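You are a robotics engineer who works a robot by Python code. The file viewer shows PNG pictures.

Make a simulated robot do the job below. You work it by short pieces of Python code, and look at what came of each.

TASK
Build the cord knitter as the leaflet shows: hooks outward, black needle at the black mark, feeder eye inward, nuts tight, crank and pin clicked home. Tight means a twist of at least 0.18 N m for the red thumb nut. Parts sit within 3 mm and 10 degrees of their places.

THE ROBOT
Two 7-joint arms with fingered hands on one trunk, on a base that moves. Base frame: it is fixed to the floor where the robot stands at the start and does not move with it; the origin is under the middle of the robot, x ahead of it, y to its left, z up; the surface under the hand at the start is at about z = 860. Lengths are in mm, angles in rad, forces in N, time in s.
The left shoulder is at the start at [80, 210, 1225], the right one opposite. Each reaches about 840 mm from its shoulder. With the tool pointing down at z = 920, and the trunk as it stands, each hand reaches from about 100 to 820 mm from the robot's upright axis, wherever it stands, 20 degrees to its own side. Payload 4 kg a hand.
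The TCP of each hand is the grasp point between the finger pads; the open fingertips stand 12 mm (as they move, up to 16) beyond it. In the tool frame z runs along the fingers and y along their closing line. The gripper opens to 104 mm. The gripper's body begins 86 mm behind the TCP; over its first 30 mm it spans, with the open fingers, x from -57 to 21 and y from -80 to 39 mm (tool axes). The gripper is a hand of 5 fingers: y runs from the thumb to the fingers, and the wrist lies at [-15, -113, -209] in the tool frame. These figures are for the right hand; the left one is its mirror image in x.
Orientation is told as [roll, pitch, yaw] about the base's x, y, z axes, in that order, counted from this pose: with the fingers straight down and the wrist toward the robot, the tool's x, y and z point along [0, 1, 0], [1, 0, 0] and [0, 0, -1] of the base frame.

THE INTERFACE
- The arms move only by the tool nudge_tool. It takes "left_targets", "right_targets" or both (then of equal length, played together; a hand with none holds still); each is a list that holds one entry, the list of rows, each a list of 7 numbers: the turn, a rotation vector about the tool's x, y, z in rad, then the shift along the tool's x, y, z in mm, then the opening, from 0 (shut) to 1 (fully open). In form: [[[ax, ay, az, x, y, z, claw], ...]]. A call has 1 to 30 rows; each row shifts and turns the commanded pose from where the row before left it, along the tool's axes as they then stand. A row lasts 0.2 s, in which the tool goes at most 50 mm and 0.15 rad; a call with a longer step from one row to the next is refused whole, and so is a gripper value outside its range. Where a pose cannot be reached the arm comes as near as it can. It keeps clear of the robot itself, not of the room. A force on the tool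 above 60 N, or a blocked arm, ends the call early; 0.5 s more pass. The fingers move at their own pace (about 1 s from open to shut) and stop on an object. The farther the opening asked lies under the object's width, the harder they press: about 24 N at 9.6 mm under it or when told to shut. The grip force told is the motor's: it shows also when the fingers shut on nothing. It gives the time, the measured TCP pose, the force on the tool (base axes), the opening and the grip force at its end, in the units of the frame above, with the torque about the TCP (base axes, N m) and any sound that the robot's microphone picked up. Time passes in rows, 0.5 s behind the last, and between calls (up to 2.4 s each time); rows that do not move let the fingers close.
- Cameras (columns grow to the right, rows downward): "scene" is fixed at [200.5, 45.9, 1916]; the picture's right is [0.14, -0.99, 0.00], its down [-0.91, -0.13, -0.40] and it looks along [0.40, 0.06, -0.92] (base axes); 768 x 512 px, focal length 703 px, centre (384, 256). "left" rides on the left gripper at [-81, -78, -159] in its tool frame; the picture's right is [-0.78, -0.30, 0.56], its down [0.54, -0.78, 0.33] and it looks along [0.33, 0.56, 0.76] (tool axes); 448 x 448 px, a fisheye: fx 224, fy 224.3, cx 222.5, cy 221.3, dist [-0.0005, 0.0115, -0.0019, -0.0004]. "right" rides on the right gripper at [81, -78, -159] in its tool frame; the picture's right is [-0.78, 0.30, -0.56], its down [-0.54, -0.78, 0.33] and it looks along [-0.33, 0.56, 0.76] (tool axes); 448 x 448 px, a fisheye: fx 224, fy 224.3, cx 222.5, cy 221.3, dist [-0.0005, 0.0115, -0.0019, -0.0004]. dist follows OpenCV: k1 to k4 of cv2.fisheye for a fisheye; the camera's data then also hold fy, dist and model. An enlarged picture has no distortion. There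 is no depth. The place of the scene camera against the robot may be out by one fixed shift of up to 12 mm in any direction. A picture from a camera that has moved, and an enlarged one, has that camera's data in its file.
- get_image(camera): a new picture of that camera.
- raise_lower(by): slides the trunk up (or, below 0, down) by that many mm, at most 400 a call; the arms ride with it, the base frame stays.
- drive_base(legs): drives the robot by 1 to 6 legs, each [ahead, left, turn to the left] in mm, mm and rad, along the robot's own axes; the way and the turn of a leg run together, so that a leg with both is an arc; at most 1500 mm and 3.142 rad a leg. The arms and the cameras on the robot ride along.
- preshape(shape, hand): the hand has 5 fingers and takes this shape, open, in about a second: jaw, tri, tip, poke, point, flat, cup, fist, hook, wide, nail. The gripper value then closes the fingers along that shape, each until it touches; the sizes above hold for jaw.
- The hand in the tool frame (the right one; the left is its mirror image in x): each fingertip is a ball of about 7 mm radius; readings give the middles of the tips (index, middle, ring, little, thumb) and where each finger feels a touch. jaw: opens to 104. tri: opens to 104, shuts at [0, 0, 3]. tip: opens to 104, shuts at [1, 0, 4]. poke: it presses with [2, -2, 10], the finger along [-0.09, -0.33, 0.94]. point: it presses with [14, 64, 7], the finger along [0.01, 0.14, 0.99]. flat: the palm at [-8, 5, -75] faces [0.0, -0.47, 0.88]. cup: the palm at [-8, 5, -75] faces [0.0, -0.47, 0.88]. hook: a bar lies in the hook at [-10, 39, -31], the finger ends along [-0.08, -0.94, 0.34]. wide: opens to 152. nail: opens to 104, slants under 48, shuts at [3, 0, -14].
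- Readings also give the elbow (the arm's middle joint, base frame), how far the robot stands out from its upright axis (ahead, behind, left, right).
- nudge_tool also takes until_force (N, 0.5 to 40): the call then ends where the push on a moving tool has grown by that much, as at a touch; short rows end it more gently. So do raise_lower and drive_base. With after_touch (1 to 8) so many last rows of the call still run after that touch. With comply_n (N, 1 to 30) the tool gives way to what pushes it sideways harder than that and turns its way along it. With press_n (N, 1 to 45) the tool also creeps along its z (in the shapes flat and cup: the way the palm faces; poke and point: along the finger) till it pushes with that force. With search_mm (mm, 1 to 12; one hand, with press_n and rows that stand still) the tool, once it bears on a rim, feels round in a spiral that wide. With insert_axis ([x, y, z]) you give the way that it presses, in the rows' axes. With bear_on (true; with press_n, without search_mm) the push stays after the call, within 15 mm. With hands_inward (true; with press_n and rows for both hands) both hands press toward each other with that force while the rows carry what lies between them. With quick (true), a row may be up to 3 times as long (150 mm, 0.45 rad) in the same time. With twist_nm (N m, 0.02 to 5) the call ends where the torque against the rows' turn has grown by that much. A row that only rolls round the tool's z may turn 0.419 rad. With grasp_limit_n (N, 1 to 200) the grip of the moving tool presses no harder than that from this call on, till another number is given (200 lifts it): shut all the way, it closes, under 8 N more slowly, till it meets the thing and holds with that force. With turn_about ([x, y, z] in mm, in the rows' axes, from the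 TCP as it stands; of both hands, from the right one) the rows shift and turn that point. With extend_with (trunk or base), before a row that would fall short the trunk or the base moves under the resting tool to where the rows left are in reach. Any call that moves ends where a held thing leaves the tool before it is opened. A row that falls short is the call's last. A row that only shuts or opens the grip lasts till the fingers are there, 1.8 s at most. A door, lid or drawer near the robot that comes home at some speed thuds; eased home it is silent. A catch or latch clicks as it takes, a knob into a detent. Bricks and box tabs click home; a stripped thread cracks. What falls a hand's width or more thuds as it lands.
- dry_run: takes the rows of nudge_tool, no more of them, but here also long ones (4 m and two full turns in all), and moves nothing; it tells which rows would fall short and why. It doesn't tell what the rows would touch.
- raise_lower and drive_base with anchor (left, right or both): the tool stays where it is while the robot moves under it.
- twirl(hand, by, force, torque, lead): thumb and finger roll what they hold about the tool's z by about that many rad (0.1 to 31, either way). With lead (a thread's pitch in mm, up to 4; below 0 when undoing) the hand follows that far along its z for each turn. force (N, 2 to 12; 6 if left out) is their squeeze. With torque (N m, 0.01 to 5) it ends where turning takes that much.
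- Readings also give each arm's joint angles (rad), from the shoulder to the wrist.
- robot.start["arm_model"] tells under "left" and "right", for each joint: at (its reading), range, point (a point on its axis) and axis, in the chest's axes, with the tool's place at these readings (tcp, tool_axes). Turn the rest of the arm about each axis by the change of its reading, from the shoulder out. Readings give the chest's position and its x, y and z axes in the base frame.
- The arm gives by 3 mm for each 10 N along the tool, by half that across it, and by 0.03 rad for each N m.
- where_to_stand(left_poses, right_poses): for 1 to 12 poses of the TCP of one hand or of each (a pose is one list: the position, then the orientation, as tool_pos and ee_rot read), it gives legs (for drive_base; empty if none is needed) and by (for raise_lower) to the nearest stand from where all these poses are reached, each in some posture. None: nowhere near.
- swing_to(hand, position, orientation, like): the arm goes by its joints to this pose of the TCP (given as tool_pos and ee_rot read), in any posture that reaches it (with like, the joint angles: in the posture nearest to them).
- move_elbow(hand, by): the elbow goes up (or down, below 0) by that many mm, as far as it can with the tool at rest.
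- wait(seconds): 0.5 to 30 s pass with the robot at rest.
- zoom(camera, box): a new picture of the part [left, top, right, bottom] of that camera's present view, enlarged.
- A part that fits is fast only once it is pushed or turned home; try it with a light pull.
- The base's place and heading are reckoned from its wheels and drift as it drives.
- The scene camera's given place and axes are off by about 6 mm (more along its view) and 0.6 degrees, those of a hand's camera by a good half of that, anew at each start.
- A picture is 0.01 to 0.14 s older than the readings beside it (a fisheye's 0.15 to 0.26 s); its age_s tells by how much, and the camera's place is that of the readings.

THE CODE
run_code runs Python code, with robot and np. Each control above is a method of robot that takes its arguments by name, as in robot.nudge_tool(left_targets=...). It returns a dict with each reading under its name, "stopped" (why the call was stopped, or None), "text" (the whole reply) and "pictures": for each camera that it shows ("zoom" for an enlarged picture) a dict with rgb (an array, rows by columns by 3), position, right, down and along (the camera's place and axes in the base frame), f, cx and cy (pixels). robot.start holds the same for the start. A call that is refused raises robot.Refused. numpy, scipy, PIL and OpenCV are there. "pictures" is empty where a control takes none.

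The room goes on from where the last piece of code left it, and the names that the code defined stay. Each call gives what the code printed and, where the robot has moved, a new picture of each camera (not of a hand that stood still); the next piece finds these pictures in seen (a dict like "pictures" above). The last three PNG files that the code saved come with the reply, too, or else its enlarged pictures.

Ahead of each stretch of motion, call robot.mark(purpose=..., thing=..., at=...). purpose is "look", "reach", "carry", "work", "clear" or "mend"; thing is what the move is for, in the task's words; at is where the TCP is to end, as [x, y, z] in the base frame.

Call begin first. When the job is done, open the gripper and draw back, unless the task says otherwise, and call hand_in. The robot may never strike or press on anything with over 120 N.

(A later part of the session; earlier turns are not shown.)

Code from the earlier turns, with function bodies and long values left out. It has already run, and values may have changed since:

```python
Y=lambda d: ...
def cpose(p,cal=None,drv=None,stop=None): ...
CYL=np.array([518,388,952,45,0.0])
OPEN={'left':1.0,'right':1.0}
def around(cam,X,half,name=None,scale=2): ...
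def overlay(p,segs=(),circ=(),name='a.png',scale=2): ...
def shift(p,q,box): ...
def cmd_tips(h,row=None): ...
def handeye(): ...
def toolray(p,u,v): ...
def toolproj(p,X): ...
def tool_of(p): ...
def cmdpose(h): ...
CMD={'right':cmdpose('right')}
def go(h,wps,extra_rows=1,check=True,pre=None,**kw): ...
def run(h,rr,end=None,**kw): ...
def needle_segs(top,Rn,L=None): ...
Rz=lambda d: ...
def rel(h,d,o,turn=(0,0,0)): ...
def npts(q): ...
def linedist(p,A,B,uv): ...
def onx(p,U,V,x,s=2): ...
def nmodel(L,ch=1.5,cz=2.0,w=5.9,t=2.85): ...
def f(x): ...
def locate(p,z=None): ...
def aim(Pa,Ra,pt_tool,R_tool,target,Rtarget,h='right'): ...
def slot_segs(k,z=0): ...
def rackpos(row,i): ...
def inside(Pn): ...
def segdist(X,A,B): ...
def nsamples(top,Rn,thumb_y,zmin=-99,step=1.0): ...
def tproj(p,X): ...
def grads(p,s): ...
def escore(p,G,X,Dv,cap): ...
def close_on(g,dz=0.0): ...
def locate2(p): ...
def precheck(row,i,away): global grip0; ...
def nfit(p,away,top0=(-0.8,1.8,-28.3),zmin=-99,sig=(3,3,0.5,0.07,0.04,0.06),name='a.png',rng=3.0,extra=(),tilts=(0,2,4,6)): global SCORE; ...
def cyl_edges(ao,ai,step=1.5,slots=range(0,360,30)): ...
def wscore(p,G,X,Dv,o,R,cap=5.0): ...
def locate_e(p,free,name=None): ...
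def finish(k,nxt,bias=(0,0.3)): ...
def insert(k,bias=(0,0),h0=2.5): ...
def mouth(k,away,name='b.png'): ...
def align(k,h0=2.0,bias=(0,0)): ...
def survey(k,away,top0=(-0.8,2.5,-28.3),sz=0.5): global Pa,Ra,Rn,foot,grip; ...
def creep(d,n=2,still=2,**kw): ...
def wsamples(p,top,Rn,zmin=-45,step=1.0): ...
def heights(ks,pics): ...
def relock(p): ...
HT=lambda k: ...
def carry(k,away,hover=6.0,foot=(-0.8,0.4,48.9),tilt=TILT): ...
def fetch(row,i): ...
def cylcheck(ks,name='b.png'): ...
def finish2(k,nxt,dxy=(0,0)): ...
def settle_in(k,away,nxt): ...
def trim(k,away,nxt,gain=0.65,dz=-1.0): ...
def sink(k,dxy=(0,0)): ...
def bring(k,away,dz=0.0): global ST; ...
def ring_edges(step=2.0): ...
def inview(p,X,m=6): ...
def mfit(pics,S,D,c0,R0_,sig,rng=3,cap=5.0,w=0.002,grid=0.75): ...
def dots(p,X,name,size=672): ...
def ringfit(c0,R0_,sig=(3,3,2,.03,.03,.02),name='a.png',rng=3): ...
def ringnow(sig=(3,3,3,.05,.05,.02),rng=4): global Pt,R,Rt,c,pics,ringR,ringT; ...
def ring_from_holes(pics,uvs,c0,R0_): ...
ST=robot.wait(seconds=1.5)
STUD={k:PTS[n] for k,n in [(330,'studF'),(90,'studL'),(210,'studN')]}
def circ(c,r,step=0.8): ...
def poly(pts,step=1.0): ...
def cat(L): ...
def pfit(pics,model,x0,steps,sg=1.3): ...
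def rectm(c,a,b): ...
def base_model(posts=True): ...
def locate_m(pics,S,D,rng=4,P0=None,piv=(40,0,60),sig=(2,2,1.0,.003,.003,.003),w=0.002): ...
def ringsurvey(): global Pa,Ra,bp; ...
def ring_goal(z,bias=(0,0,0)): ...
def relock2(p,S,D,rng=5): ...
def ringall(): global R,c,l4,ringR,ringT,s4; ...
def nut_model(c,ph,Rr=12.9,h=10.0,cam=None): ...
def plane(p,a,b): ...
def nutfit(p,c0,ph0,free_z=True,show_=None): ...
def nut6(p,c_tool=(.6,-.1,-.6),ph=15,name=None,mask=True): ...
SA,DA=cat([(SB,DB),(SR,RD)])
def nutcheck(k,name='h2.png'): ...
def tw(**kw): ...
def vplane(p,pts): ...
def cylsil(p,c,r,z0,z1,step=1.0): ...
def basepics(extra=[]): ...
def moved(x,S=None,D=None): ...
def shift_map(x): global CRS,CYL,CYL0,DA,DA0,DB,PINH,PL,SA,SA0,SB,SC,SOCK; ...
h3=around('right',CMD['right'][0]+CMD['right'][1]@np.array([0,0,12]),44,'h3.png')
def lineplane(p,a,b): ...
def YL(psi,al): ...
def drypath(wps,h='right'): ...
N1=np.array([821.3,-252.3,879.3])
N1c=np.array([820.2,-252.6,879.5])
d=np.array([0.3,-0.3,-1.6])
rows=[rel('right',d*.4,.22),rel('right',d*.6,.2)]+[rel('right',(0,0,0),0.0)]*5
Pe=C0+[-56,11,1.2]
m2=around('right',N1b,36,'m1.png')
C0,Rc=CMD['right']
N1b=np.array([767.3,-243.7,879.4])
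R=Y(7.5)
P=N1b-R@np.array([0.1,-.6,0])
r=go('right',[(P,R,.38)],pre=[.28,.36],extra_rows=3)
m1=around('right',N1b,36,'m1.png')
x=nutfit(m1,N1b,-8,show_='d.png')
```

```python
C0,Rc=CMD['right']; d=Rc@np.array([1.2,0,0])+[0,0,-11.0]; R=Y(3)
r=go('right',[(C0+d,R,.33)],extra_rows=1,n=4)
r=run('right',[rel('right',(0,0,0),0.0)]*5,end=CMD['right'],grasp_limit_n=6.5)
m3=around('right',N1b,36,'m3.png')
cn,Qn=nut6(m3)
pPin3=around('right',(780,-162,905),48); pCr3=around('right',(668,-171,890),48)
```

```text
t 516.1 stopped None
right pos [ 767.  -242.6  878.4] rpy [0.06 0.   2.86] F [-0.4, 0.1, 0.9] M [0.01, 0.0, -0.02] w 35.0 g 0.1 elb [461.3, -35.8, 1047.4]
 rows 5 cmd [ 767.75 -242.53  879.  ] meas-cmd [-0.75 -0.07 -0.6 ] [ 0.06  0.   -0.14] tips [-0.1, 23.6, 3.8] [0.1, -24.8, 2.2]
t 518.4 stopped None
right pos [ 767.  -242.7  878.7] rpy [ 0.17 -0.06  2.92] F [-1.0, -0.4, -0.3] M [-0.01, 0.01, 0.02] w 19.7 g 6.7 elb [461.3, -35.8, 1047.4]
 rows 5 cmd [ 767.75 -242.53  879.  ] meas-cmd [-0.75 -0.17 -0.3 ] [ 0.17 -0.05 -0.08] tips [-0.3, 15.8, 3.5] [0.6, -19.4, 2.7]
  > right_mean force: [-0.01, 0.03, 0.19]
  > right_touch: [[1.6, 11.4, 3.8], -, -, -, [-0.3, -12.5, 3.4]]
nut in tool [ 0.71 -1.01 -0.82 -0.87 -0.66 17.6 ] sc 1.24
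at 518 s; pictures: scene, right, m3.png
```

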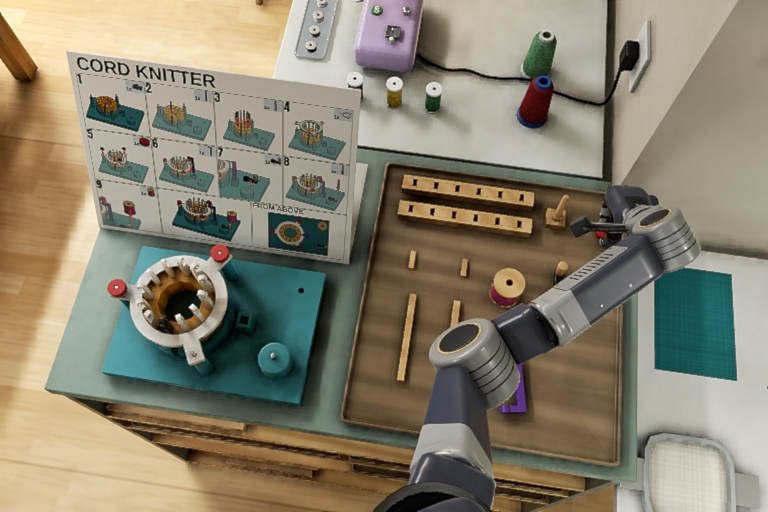

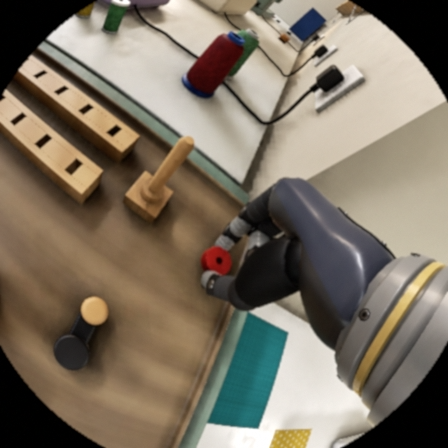

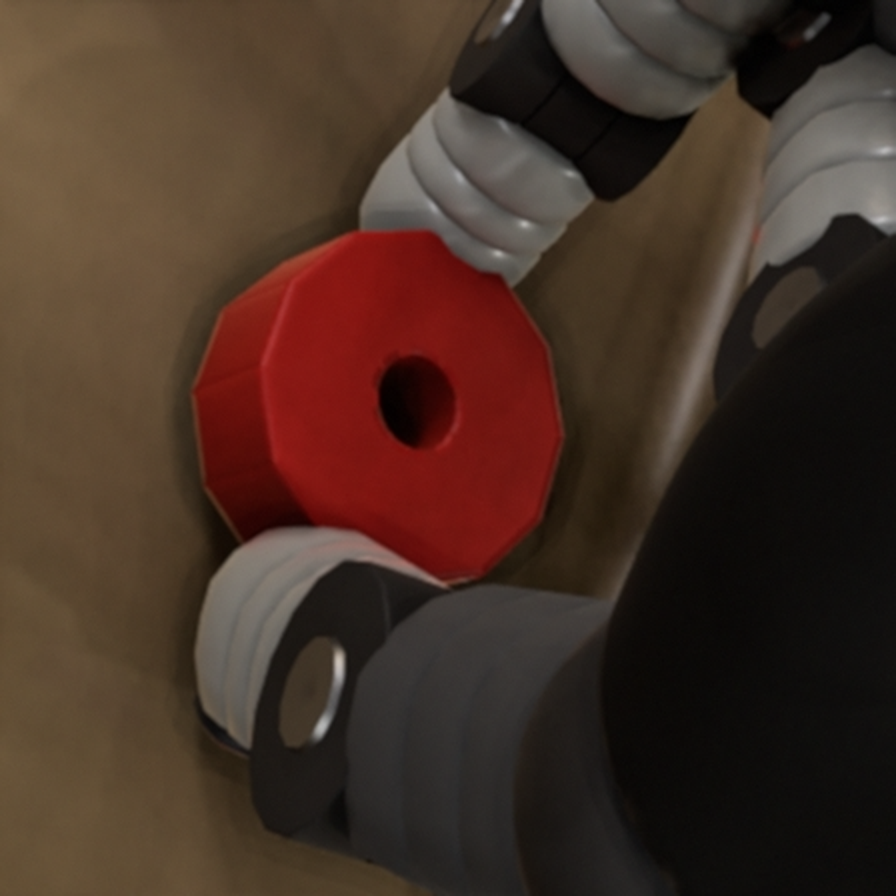

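```python
C0,Rc=CMD['right']; R=Y(-30)
Pt=STUD[210]-R@np.array([cn[0],cn[1],0]); Pt[2]=1001
robot.mark(purpose='carry',thing='red thumb nut',at=[float(Pt[0]),float(Pt[1]),976.])
r=go('right',[(C0+[0,0,25],Rc,0),(np.array([700,-185,995.]),Y(-2),0),(np.array([480,210,1030.]),Y(-26),0),(Pt+[0,-4,14],R,0),(Pt,R,0)],extra_rows=3)
BP=[np.r_[CYL[:2],960],(500,270,900),(450,430,890)]
h2,Pa,Ra,nb=nutcheck(210)
cn,Qn=nut6(h2,c_tool=cn,ph=18); nb=Pa+Ra@(cn+Qn@np.array([0,0,-14.])); print(nb-STUD[210])
Sx=np.vstack([SA,cylsil(h2,STUD[210],3,960,972)[0]]); dots(h2,Sx,'h2.png',896)
```

```text
t 523.5 stopped None
right pos [442.7 343.5 999.7] rpy [  0.23   0.   -29.74] F [-0.6, -0.3, 0.2] M [-0.01, 0.0, 0.01] w 19.6 g 6.3 elb [121.2, 233.4, 1059.0]
 rows 22 cmd [ 443.52  341.68 1001.  ] meas-cmd [-0.82  1.82 -1.3 ] [ 0.2  -0.11  0.26] tips [-0.3, 15.8, 3.5] [-0.6, -18.5, 3.0]
  > right_mean force: [-0.05, 0.05, -0.24]
  > right_touch: [[1.2, 11.4, 3.6], -, -, -, [0.3, -13.9, 3.6]]
located 1.14 tool [442.37 343.34 999.7 ] -cmd [-1.16  1.65 -1.3 ] [ 0.08 -0.43  0.26]
nut bottom - stud [-0.96  1.42 13.72] axis [-0.01  0.02  1.  ]
nut in tool [ 0.39 -0.03  0.19  0.73  1.15 18.1 ] sc 1.52
[-0.38  1.23 12.72]
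at 524 s; pictures: scene, right, h2.png
```

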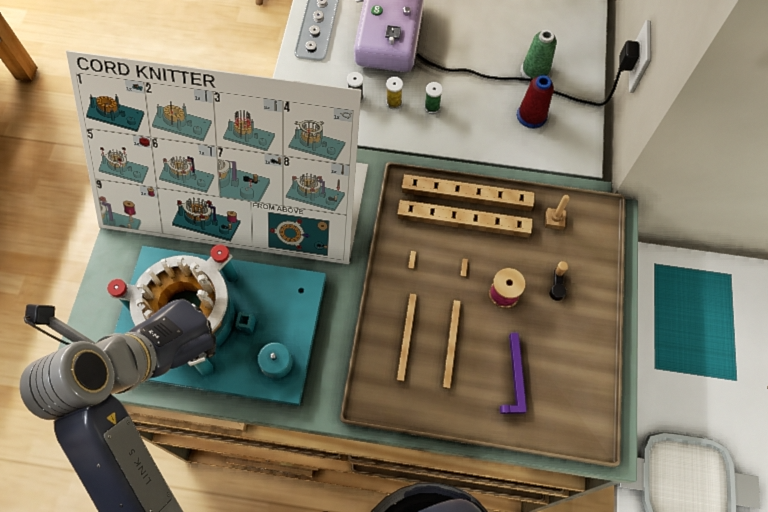

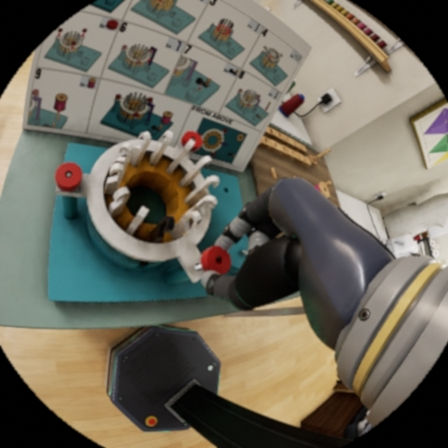

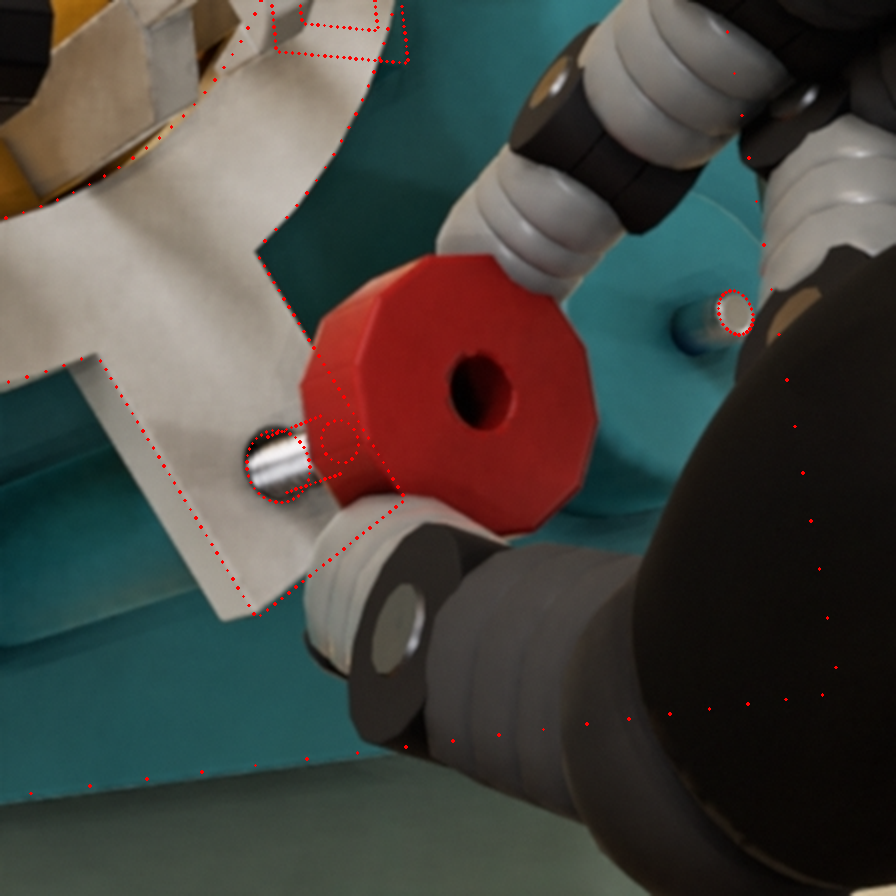

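```python
C0,Rc=CMD['right']
d=np.array([0.1,-0.5,-11.3])
r=go('right',[(C0+d,Rc,0)],extra_rows=3,n=4)
h2,Pa,Ra,nb=nutcheck(210)
cn,Qn=nut6(h2,c_tool=cn,ph=18); nb=Pa+Ra@(cn+Qn@np.array([0,0,-14.])); print(nb-STUD[210])
```

```text
t 525.0 stopped None
right pos [443.3 341.7 989.3] rpy [  0.23   0.   -29.74] F [-0.2, -0.1, -0.4] M [0.01, 0.02, -0.05] w 19.6 g 6.5 elb [122.1, 229.9, 1053.2]
 rows 7 cmd [443.62 341.18 989.7 ] meas-cmd [-0.32  0.52 -0.4 ] [ 0.2  -0.11  0.26] tips [-0.3, 15.8, 3.5] [-0.6, -18.5, 3.0]
  > right_mean force: [0.41, 0.09, 0.51]
  > right_touch: [[0.7, 11.3, 3.9], -, -, -, [0.7, -12.9, 3.6]]
located 1.04 tool [442.82 341.36 989.88] -cmd [-0.8   0.17  0.18] [-0.03 -0.18  0.2 ]
nut bottom - stud [ 0.02 -0.77  2.9 ] axis [-0.   -0.02  1.  ]
nut in tool [ 0.08  0.24  0.79 -0.17  1.21 18.89] sc 1.48
[ 0.3  -1.27  2.29]
at 525 s; pictures: scene, right, h2.png
```

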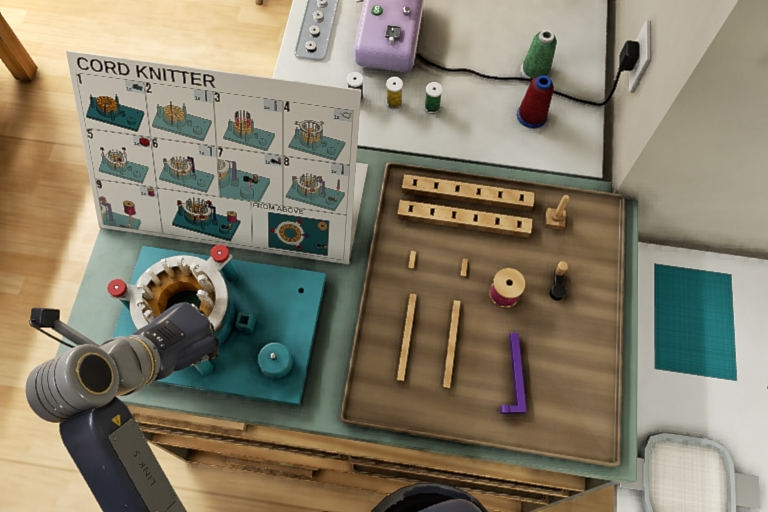

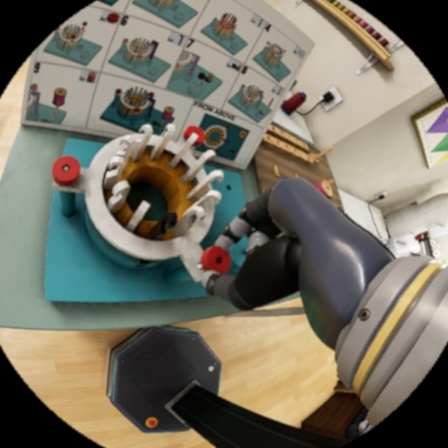

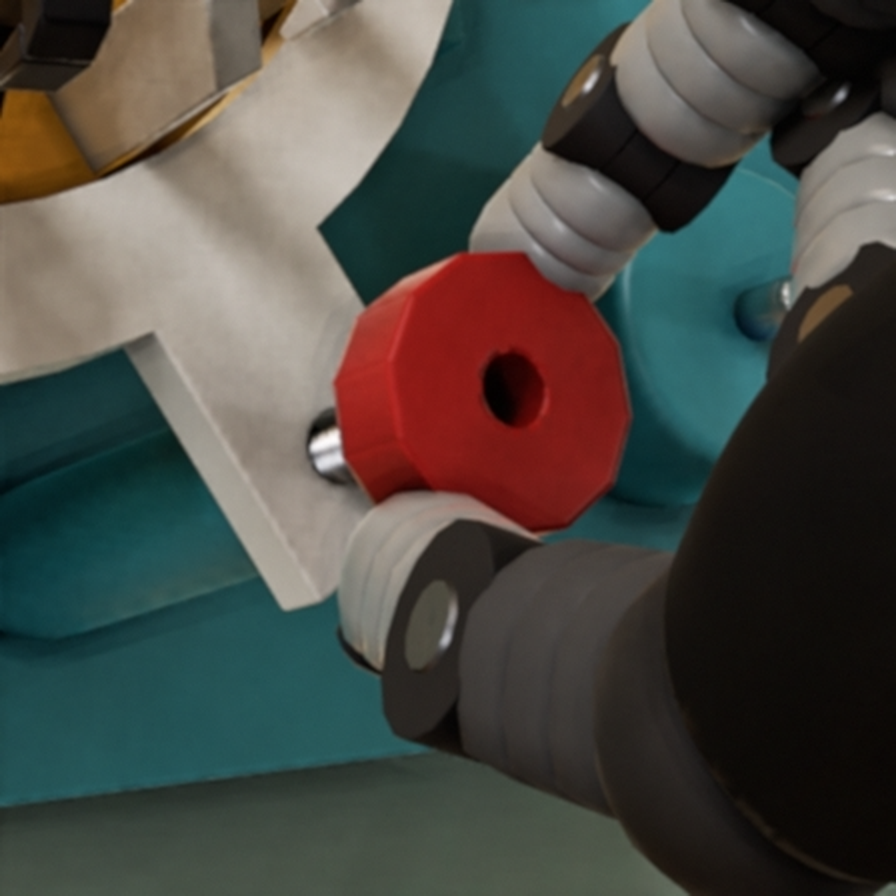

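```python
print(ST['t'],CMD['right'][0],OPEN)
r=creep((-0.1,0.8,-1.5),n=2,still=3)
h2,Pa,Ra,nb=nutcheck(210)
cn,Qn=nut6(h2,c_tool=(.3,0,.3),ph=18); nb=Pa+Ra@(cn+Qn@np.array([0,0,-14.])); print(nb-STUD[210])
```

```text
525.0 [443.62 341.18 989.7 ] {'left': 1.0, 'right': 0.0}
t 526.1 stopped None
right pos [441.9 343.6 988.9] rpy [  0.23   0.   -29.74] F [0.4, 0.2, -1.1] M [-0.03, 0.01, -0.02] w 19.6 g 6.4 elb [122.1, 229.9, 1053.2]
 rows 5 cmd [443.52 341.98 988.2 ] meas-cmd [-1.62  1.62  0.7 ] [ 0.2  -0.11  0.26] tips [-0.3, 15.8, 3.5] [-0.6, -18.5, 3.0]
  > right_mean force: [-0.21, 0.22, -0.03]
  > right_touch: [[1.0, 11.5, 4.2], -, -, -, [-0.6, -12.8, 3.3]]
located 1.01 tool [442.97 342.04 988.57] -cmd [-0.56  0.06  0.37] [ 0.07 -0.24  0.23]
nut bottom - stud [ 0.45 -0.56  0.98] axis [-0.02 -0.02  1.  ]
nut in tool [ 0.07  0.15  0.61 -0.12  1.07 18.86] sc 1.48
[ 0.35 -0.55  1.16]
at 526 s; pictures: scene, h2.png
```

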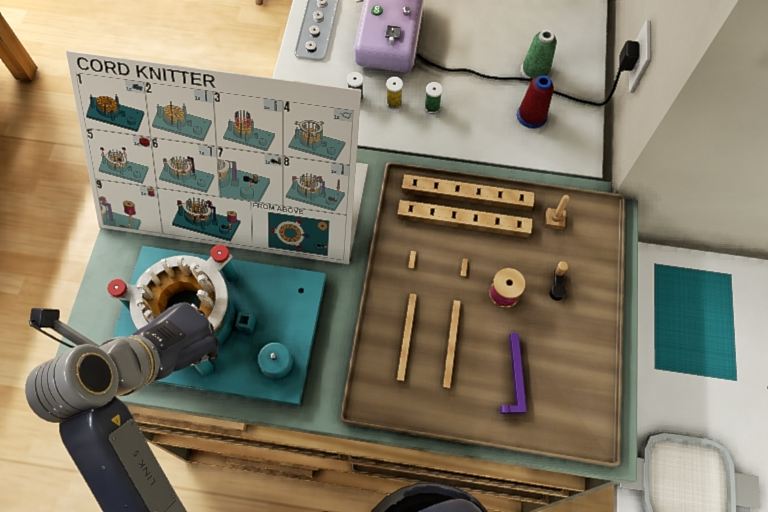

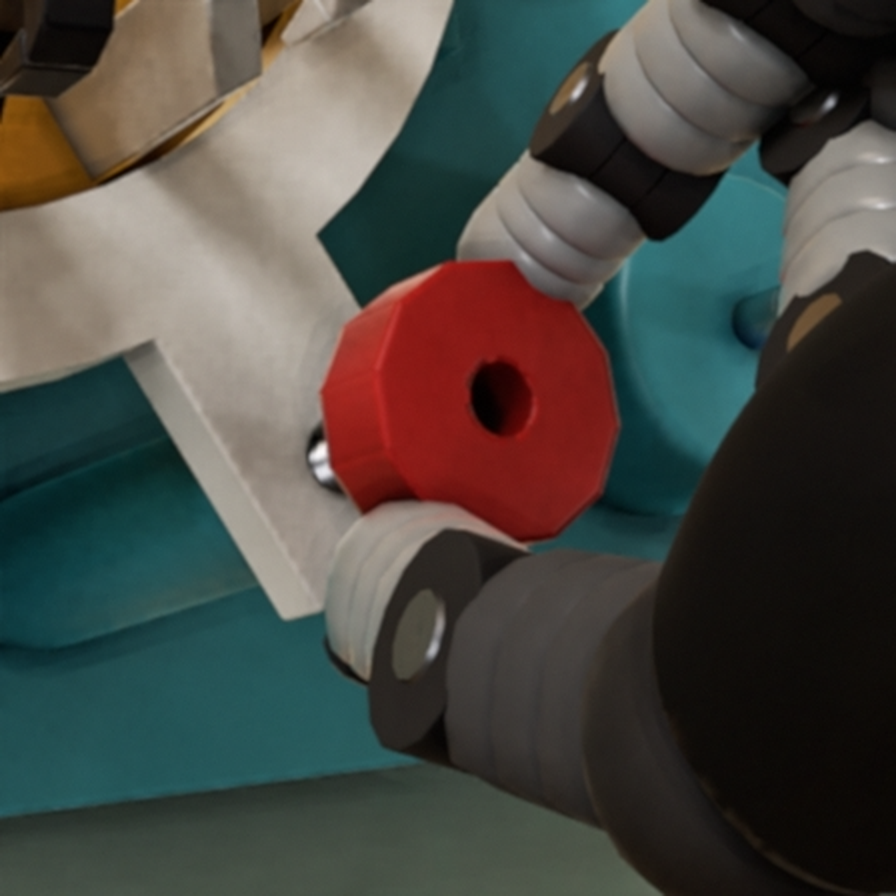

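```python
r=run('right',[rel('right',(-.05,.1,-.9),0)]*2+[rel('right',(0,0,-.9),0)]*11,until_force=2.0)
h2,Pa,Ra,nb=nutcheck(210)
cn2,Qn2=nut6(h2,c_tool=(.3,0,0),ph=19); print('nut top',Pa+Ra@cn2,STUD[210])
```

```text
t 529.4 stopped stopped in row 13 (right hand): the force on the tool changed by as much as was asked; the commanded pose now lies on the row's line, as far along as the tool got
right pos [442.2 342.7 977.8] rpy [  0.23   0.   -29.74] F [-1.8, -0.4, -0.6] M [-0.02, -0.04, -0.05] w 19.4 g 6.7 elb [122.5, 226.8, 1046.9]
 rows 13 cmd [443.55 342.1  976.  ] meas-cmd [-1.35  0.6   1.8 ] [ 0.22 -0.08  0.26] tips [-0.3, 15.8, 3.5] [-0.6, -18.5, 3.0]
  > right_touch: [[1.1, 12.4, 4.8], -, -, -, [1.1, -12.8, 3.6]]
  > stopped in row 13 (right hand): the force on the tool changed by as much as was asked; the commanded pose now lies on the row's line, as far along as the tool got
located 0.95 tool [442.58 342.57 976.77] -cmd [-0.97  0.47  0.77] [-0.19 -0.31 -0.03]
nut bottom - stud [ -0.01  -0.09 -10.64] axis [-0.02 -0.01  1.  ]
nut in tool [-0.45  0.29  0.64  1.03  0.44 19.27] sc 1.37
nut top [442.61 342.03 976.13] [443.   342.81 972.8 ]
at 529 s; pictures: scene, right, h2.png
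```

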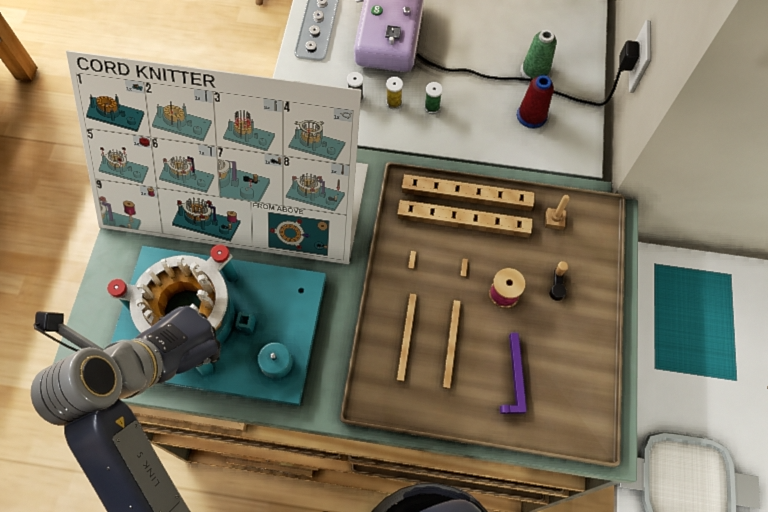

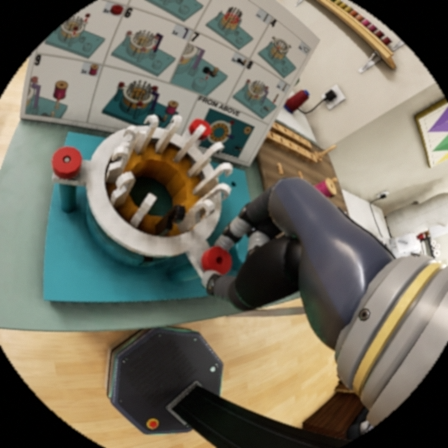

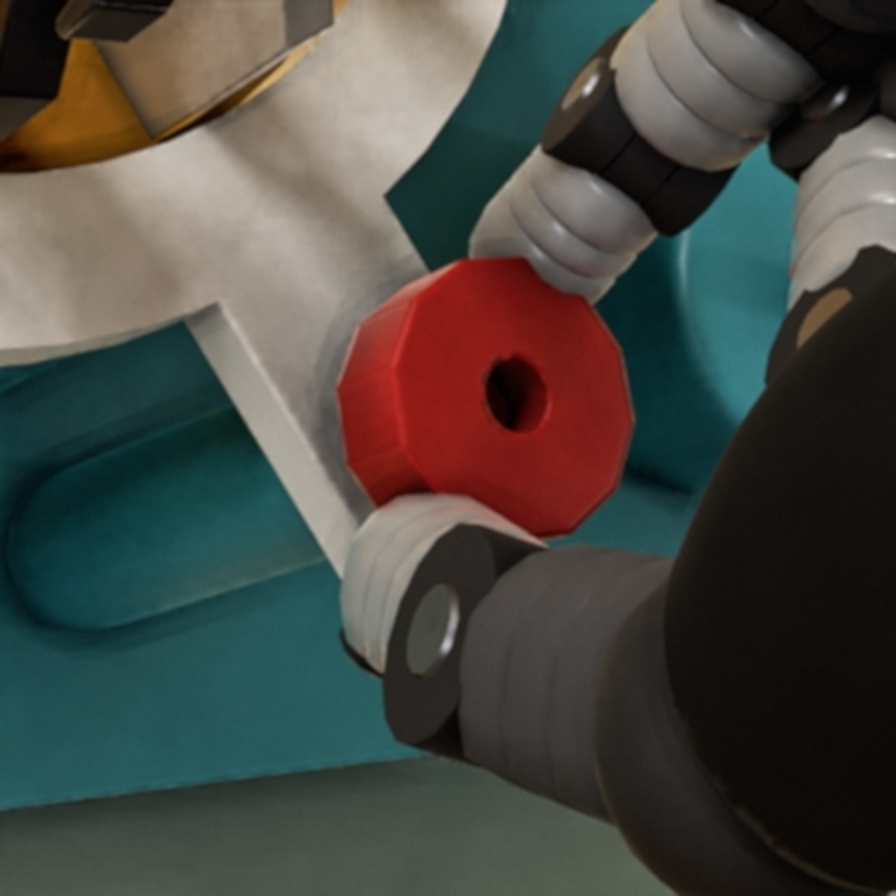

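```python
C0,Rc=CMD['right']
robot.mark(purpose='work',thing='red thumb nut',at=[float(C0[0]),float(C0[1]),973.])
r=tw(by=15.0,force=6,lead=1.25)
def nutdz(p,c0,ph=None,name=None):
    """height of the nut's top over the stud's top"""
    cam=cpose(p)[0]; best=None
    for ph in ([ph] if ph is not None else (0,10,20)):
        mod=lambda x:nut_model(x[:3],x[3],13.0,10.0,cam)
        x,sc=pfit([p],mod,[*c0,ph],[.7,.7,.7,3],sg=3); x,sc=pfit([p],mod,x,[.3,.3,.3,1])
        if best is None or sc>best[1]: best=(x,sc)
    x=best[0]
    # bore rim, then the stud's top on the same axis
    b,sb=pfit([p],lambda y:circ(np.r_[y[:2],x[2]],3.3,.5),x[:2],[.2,.2])
    zs=np.arange(-4,0.2,.05); G=grads(p,1.3); k=cpose(p)
    sc=[wscore(p,G,*circ(np.r_[b,x[2]+z],2.1,.4),*k) for z in zs]; z=zs[int(np.argmax(sc))]
    print('nut',x,'dz %.2f'%-z,'sc %.2f'%max(sc))
    if name: dots(p,np.vstack([circ(np.r_[b,x[2]],3.3,.5)[0],circ(np.r_[b,x[2]+z],2.1,.4)[0]]),name,896)
    return x,-z
P3,R3=tool_of(h3); nutdz(h3,P3+R3@np.array([.5,-.9,-1.1]))
h2,Pa,Ra,nb=nutcheck(210,None)
hz=around('right',np.r_[STUD[210][:2],974],26)
x,dz=nutdz(hz,np.r_[STUD[210][:2],974.5],name='d.png')
```

```text
t 575.1 stopped None
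right pos [442.9 342.  974.1] rpy [  0.06   0.   -30.14] F [-0.1, 0.4, -0.5] M [-0.02, -0.02, -0.01] w 27.3 g 0.0 elb [120.2, 224.5, 1043.5]
right_fingertips: [[8.6, 18.7, 3.7], [-7.8, -2.5, -51.7], [-24.0, -6.1, -59.9], [-35.6, -7.2, -64.6], [-7.3, -19.3, 3.3]]
fingers rolled: 14.992
strokes: 23
nut [521.  475.  972.8  11.2] dz 0.65 sc 1.21
located 1.01 tool [443.18 341.41 973.85] -cmd [-0.32 -0.99  0.85] [-0.04 -0.35 -0.07]
nut bottom - stud [  0.6   -1.21 -13.56] axis [-0.02 -0.01  1.  ]
nut [442.53 342.57 974.13   5.72] dz 1.80 sc 1.19
at 575 s; pictures: scene, right, d.png
```

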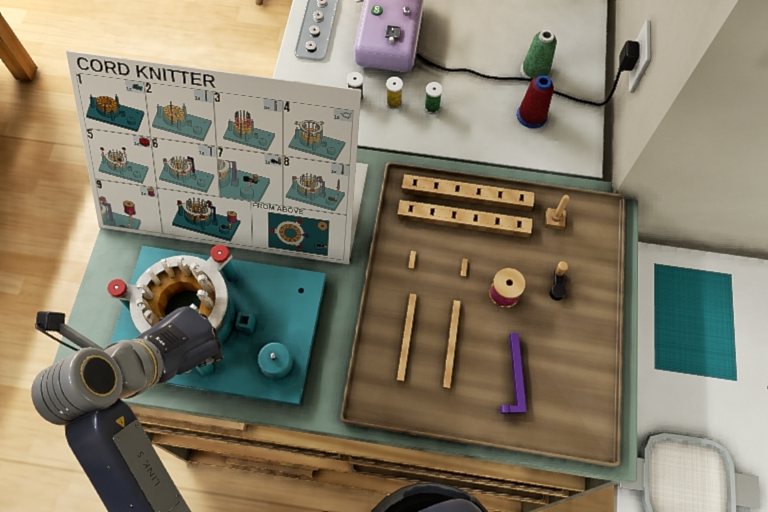

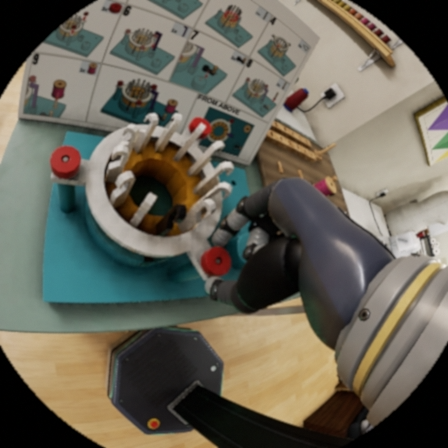

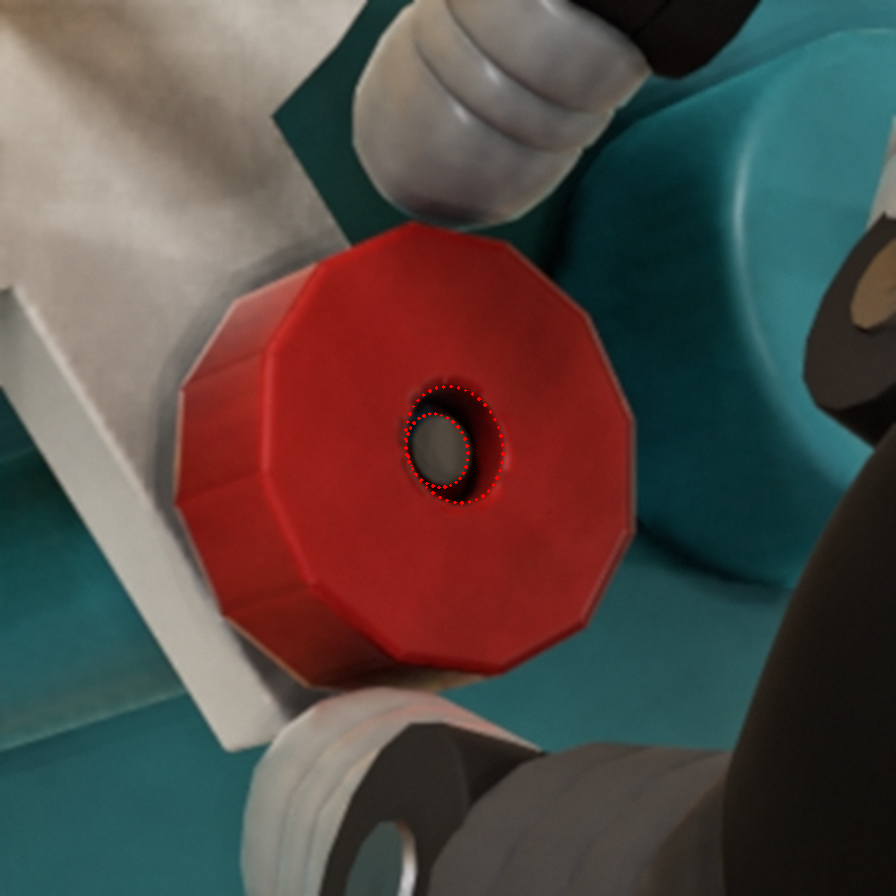

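```python
r=tw(by=3.8,force=6,lead=1.25)
h2,Pa,Ra,nb=nutcheck(210,None)
hz=around('right',np.r_[STUD[210][:2],974],26)
x,dz=nutdz(hz,np.r_[STUD[210][:2],973.6],name='d.png'); print('nut in tool',Ra.T@(x[:3]-Pa))
```

```text
t 592.1 stopped None
right pos [443.5 342.5 972.5] rpy [  0.06   0.   -30.14] F [-0.3, -0.3, -0.5] M [-0.04, -0.02, -0.05] w 26.5 g 0.0 elb [120.3, 222.8, 1047.4]
left_mean force: [-0.03, 0.04, 0.0]
right_mean force: [-1.55, 0.54, -0.04]
right_fingertips: [[9.6, 20.1, 3.4], [-7.9, -2.6, -50.8], [-24.8, -6.0, -57.6], [-37.4, -7.5, -64.1], [-7.3, -19.3, 3.3]]
fingers rolled: 3.752
strokes: 7
located 1.01 tool [443.09 342.15 973.54] -cmd [-0.41 -0.2   0.54] [-0.12 -0.16 -0.17]
nut bottom - stud [  0.45  -0.49 -13.87] axis [-0.01 -0.01  1.  ]
nut [442.22 342.95 974.34  36.95] dz 0.80 sc 1.24
nut in tool [ 0.25 -1.15 -0.8 ]
at 592 s; pictures: scene, d.png
```

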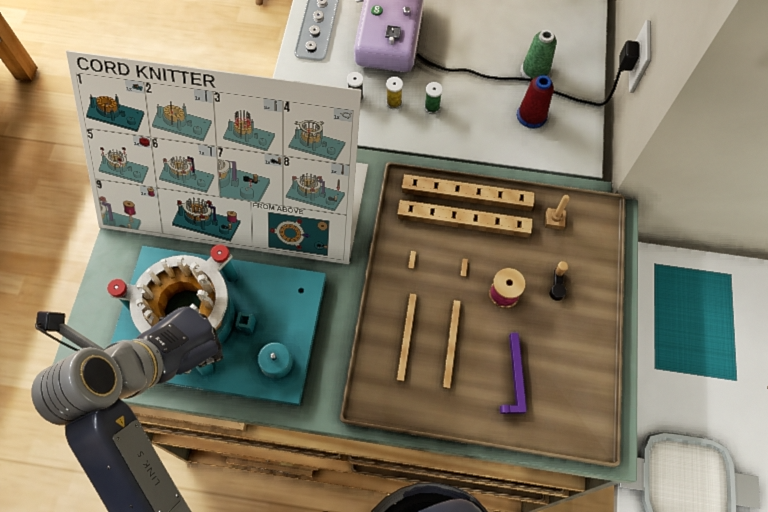

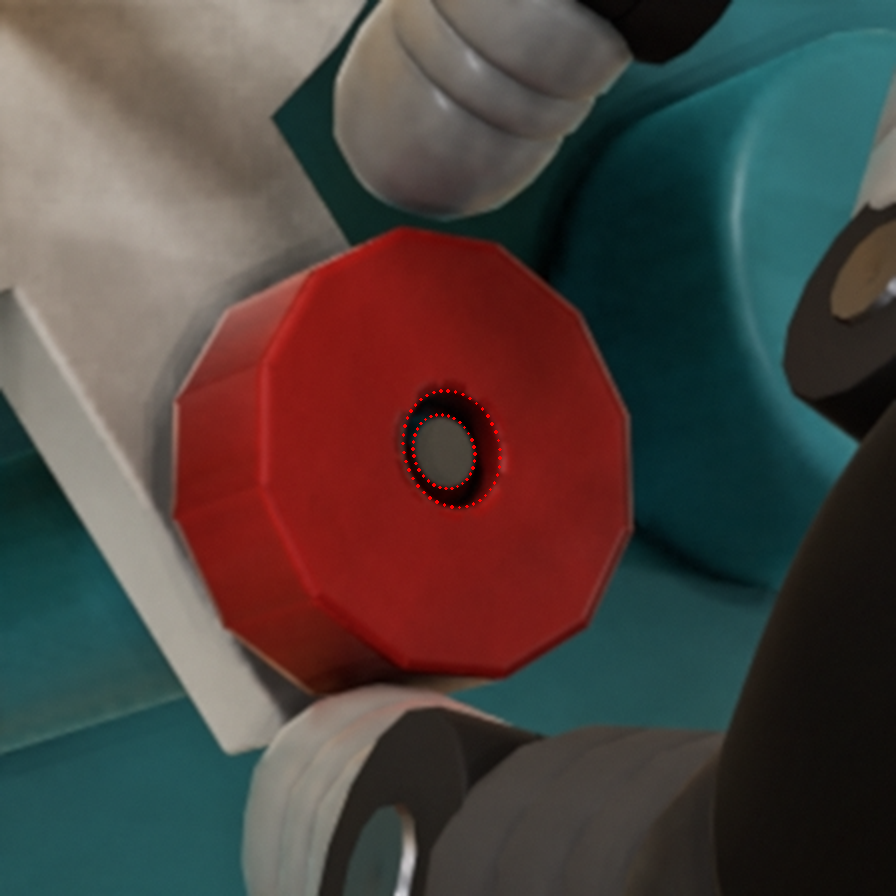

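```python
OPEN['right']=0.28
rows=[[0,0,0.05,0,0,0,0]]*18
print(robot.dry_run(right_targets=[rows])['text'].split('\n')[0])
r=run('right',[rel('right',(0,0,0),0.31)]+[rel('right',(0,0,0),0.0)]*6,end=CMD['right'],grasp_limit_n=15)
r=run('right',rows,twist_nm=0.25,turn_about=[0.1,-0.8,0])
hz=around('right',np.r_[STUD[210][:2],974],26)
x,dz=nutdz(hz,np.r_[STUD[210][:2],973.6],name='d.png')
```

```text
every row is in reach
t 594.7 stopped None
right pos [443.4 342.5 972.2] rpy [  0.06  -0.06 -30.14] F [-1.0, 0.6, -0.2] M [-0.02, -0.01, 0.0] w 19.8 g 15.2 elb [118.5, 225.5, 1044.5]
 rows 7 cmd [443.5  342.35 973.  ] meas-cmd [-0.1   0.15 -0.8 ] [ 0.02 -0.08 -0.13] tips [-0.4, 14.7, 3.9] [-0.3, -18.2, 3.1]
  > right_mean force: [-0.11, -0.09, 0.08]
  > right_touch: [[-0.3, 11.4, 3.9], -, -, -, [0.3, -13.4, 3.3]]
t 601.3 stopped stopped in row 17 (right hand): the torque grew by the amount asked; the commanded pose is now the measured one
right pos [442.6 342.1 974. ] rpy [ -0.06  -0.57 -76.15] F [0.3, 0.5, -0.4] M [-0.03, -0.02, 0.22] w 19.0 g 14.7 elb [145.6, 287.4, 1158.4]
 rows 18 cmd [442.7  341.75 973.  ] meas-cmd [-0.1   0.35  1.  ] [-0.3   0.03  0.74] tips [0.5, 15.1, 3.6] [-0.1, -18.4, 1.6]
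  > right_touch: [[-0.2, 11.8, 3.7], -, -, -, [1.3, -13.3, 2.2]]
  > stopped in row 17 (right hand): the torque grew by the amount asked; the commanded pose is now the measured one
nut [444.24 343.24 973.12   4.41] dz 0.70 sc 1.30
at 601 s; pictures: scene, right, d.png
```

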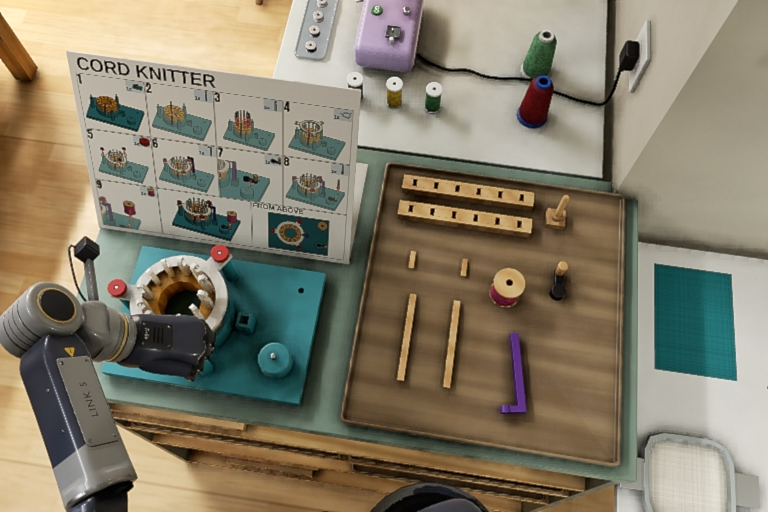

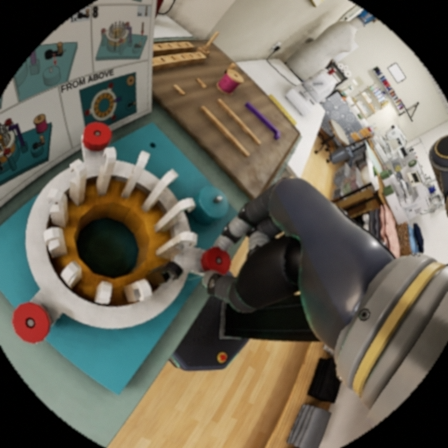

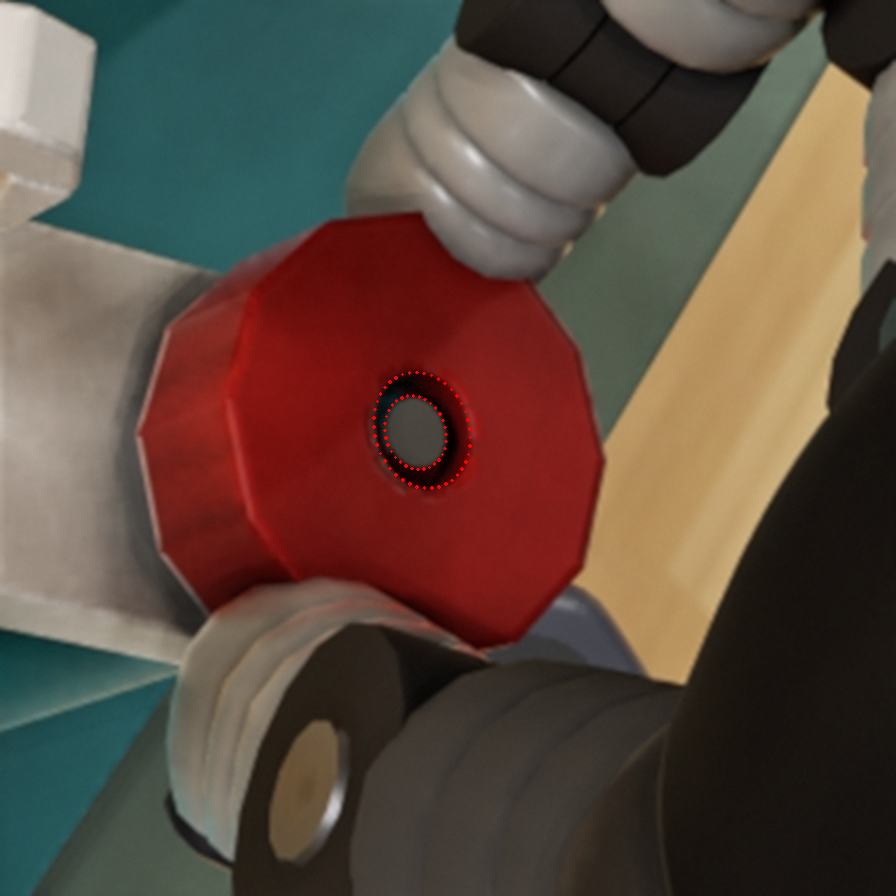

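```python
rows=[[0,0,0.04,0,0,0,0]]*3+[[0,0,0,0,0,0,0]]*2
d=robot.dry_run(right_targets=[rows])['text'].split('\n')[0]; print(d)
if 'every row' in d:
    r=run('right',rows,twist_nm=0.10,turn_about=[0.1,-0.8,0])
hz=around('right',np.r_[STUD[210][:2],974],26)
x,dz=nutdz(hz,np.r_[STUD[210][:2],973.6])
sF=around('scene',(512,-110,872),52,'sF.png',2)
```

```text
every row is in reach
t 602.4 stopped None
right pos [441.4 342.  972.7] rpy [ -0.34  -0.29 -83.42] F [-3.7, 0.9, 0.3] M [0.0, 0.02, 0.16] w 19.0 g 15.1 elb [157.4, 291.6, 1178.2]
 rows 5 cmd [442.65 341.75 973.  ] meas-cmd [-1.25  0.25 -0.3 ] [-0.05  0.42  0.32] tips [0.4, 15.3, 4.3] [3.8, -17.5, 1.8]
  > right_mean force: [-3.66, 0.49, 0.51]
  > right_touch: [[-0.9, 10.6, 4.2], -, -, -, [3.1, -13.1, 3.4]]
nut [443.41 343.14 973.2   17.85] dz 0.75 sc 0.99
at 602 s; pictures: scene, right, sF.png
```

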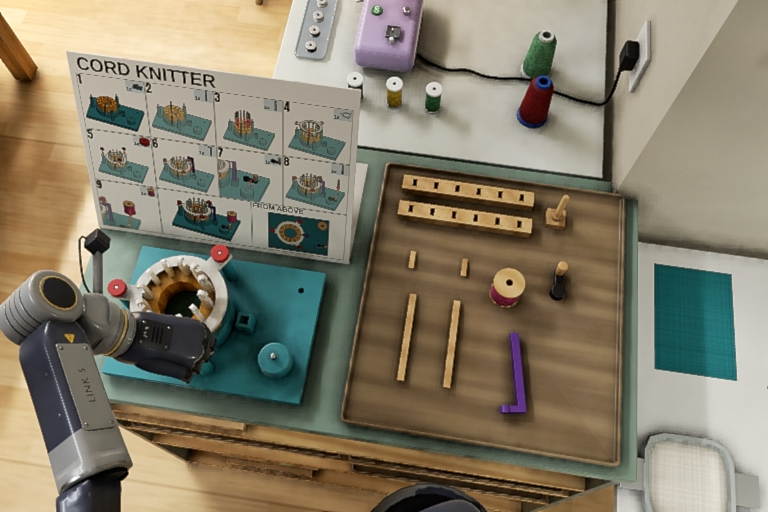

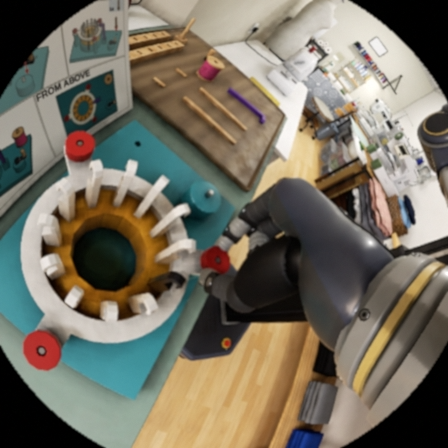

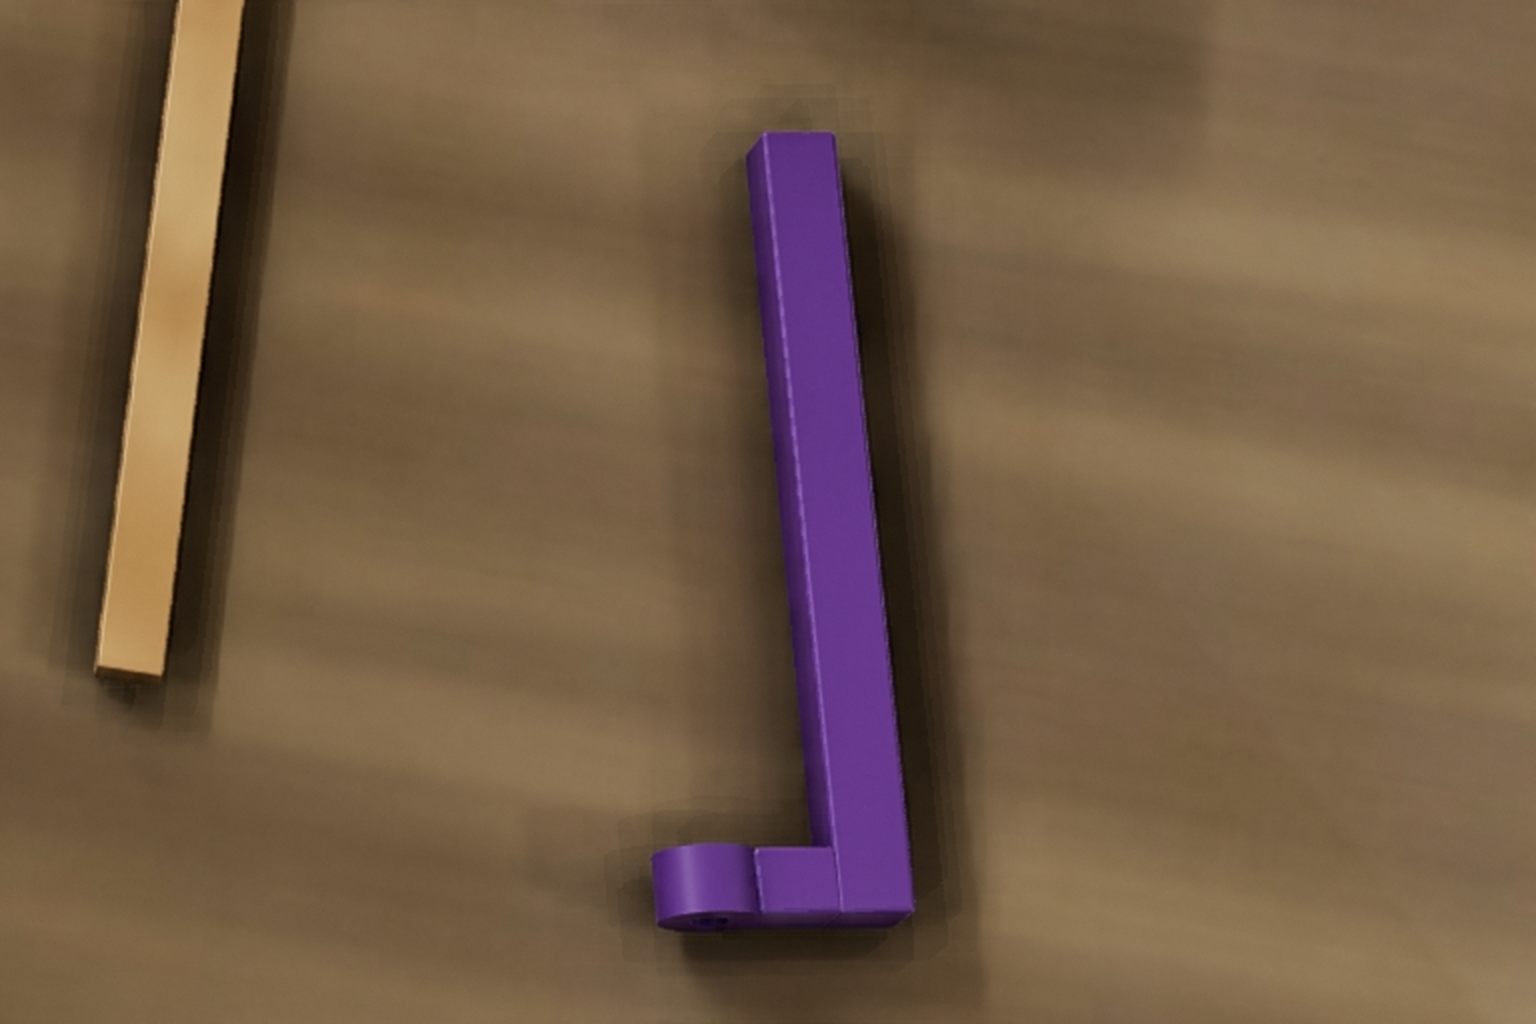

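```python
C0,Rc=CMD['right']; R=Y(-42)
Pn=np.array([443.2,342.6,973.0])-R@np.array([0,-.8,0])
r=go('right',[(Pn,R,.34)],pre=[.28,.34],extra_rows=3)
h2,Pa,Ra,nb=nutcheck(210,None)
hz=around('right',np.r_[STUD[210][:2],974],26)
x,dz=nutdz(hz,np.r_[STUD[210][:2],973.6]); print('nut in tool',Ra.T@(x[:3]-Pa),'stud',Ra.T@(np.r_[STUD[210][:2],973.6]-Pa))
dots(hz,nut_model(x[:3],x[3],13,10,cpose(hz)[0])[0],'d.png',896)
```

```text
t 606.0 stopped None
right pos [444.  341.4 973.4] rpy [ -0.06  -0.34 -42.  ] F [-0.4, 0.0, 0.0] M [0.01, 0.0, -0.03] w 33.4 g 0.1 elb [84.8, 264.0, 1154.4]
 rows 13 cmd [443.79 342.06 973.  ] meas-cmd [ 0.21 -0.66  0.4 ] [-0.27 -0.22  0.  ] tips [-0.2, 25.2, 4.2] [0.0, -25.8, 4.1]
  > right_mean force: [-0.31, -0.02, 0.05]
located 1.04 tool [443.5  341.74 974.36] -cmd [-0.3  -0.33  1.36] [-0.17  0.25 -0.02]
nut bottom - stud [  0.79  -0.99 -13.05] axis [-0.01 -0.01  1.  ]
nut [442.29 343.03 974.6  -11.78] dz 0.70 sc 1.33
nut in tool [ 0.15 -1.76 -0.24] stud [ 0.47 -1.08  0.76]
at 606 s; pictures: scene, right, d.png
```

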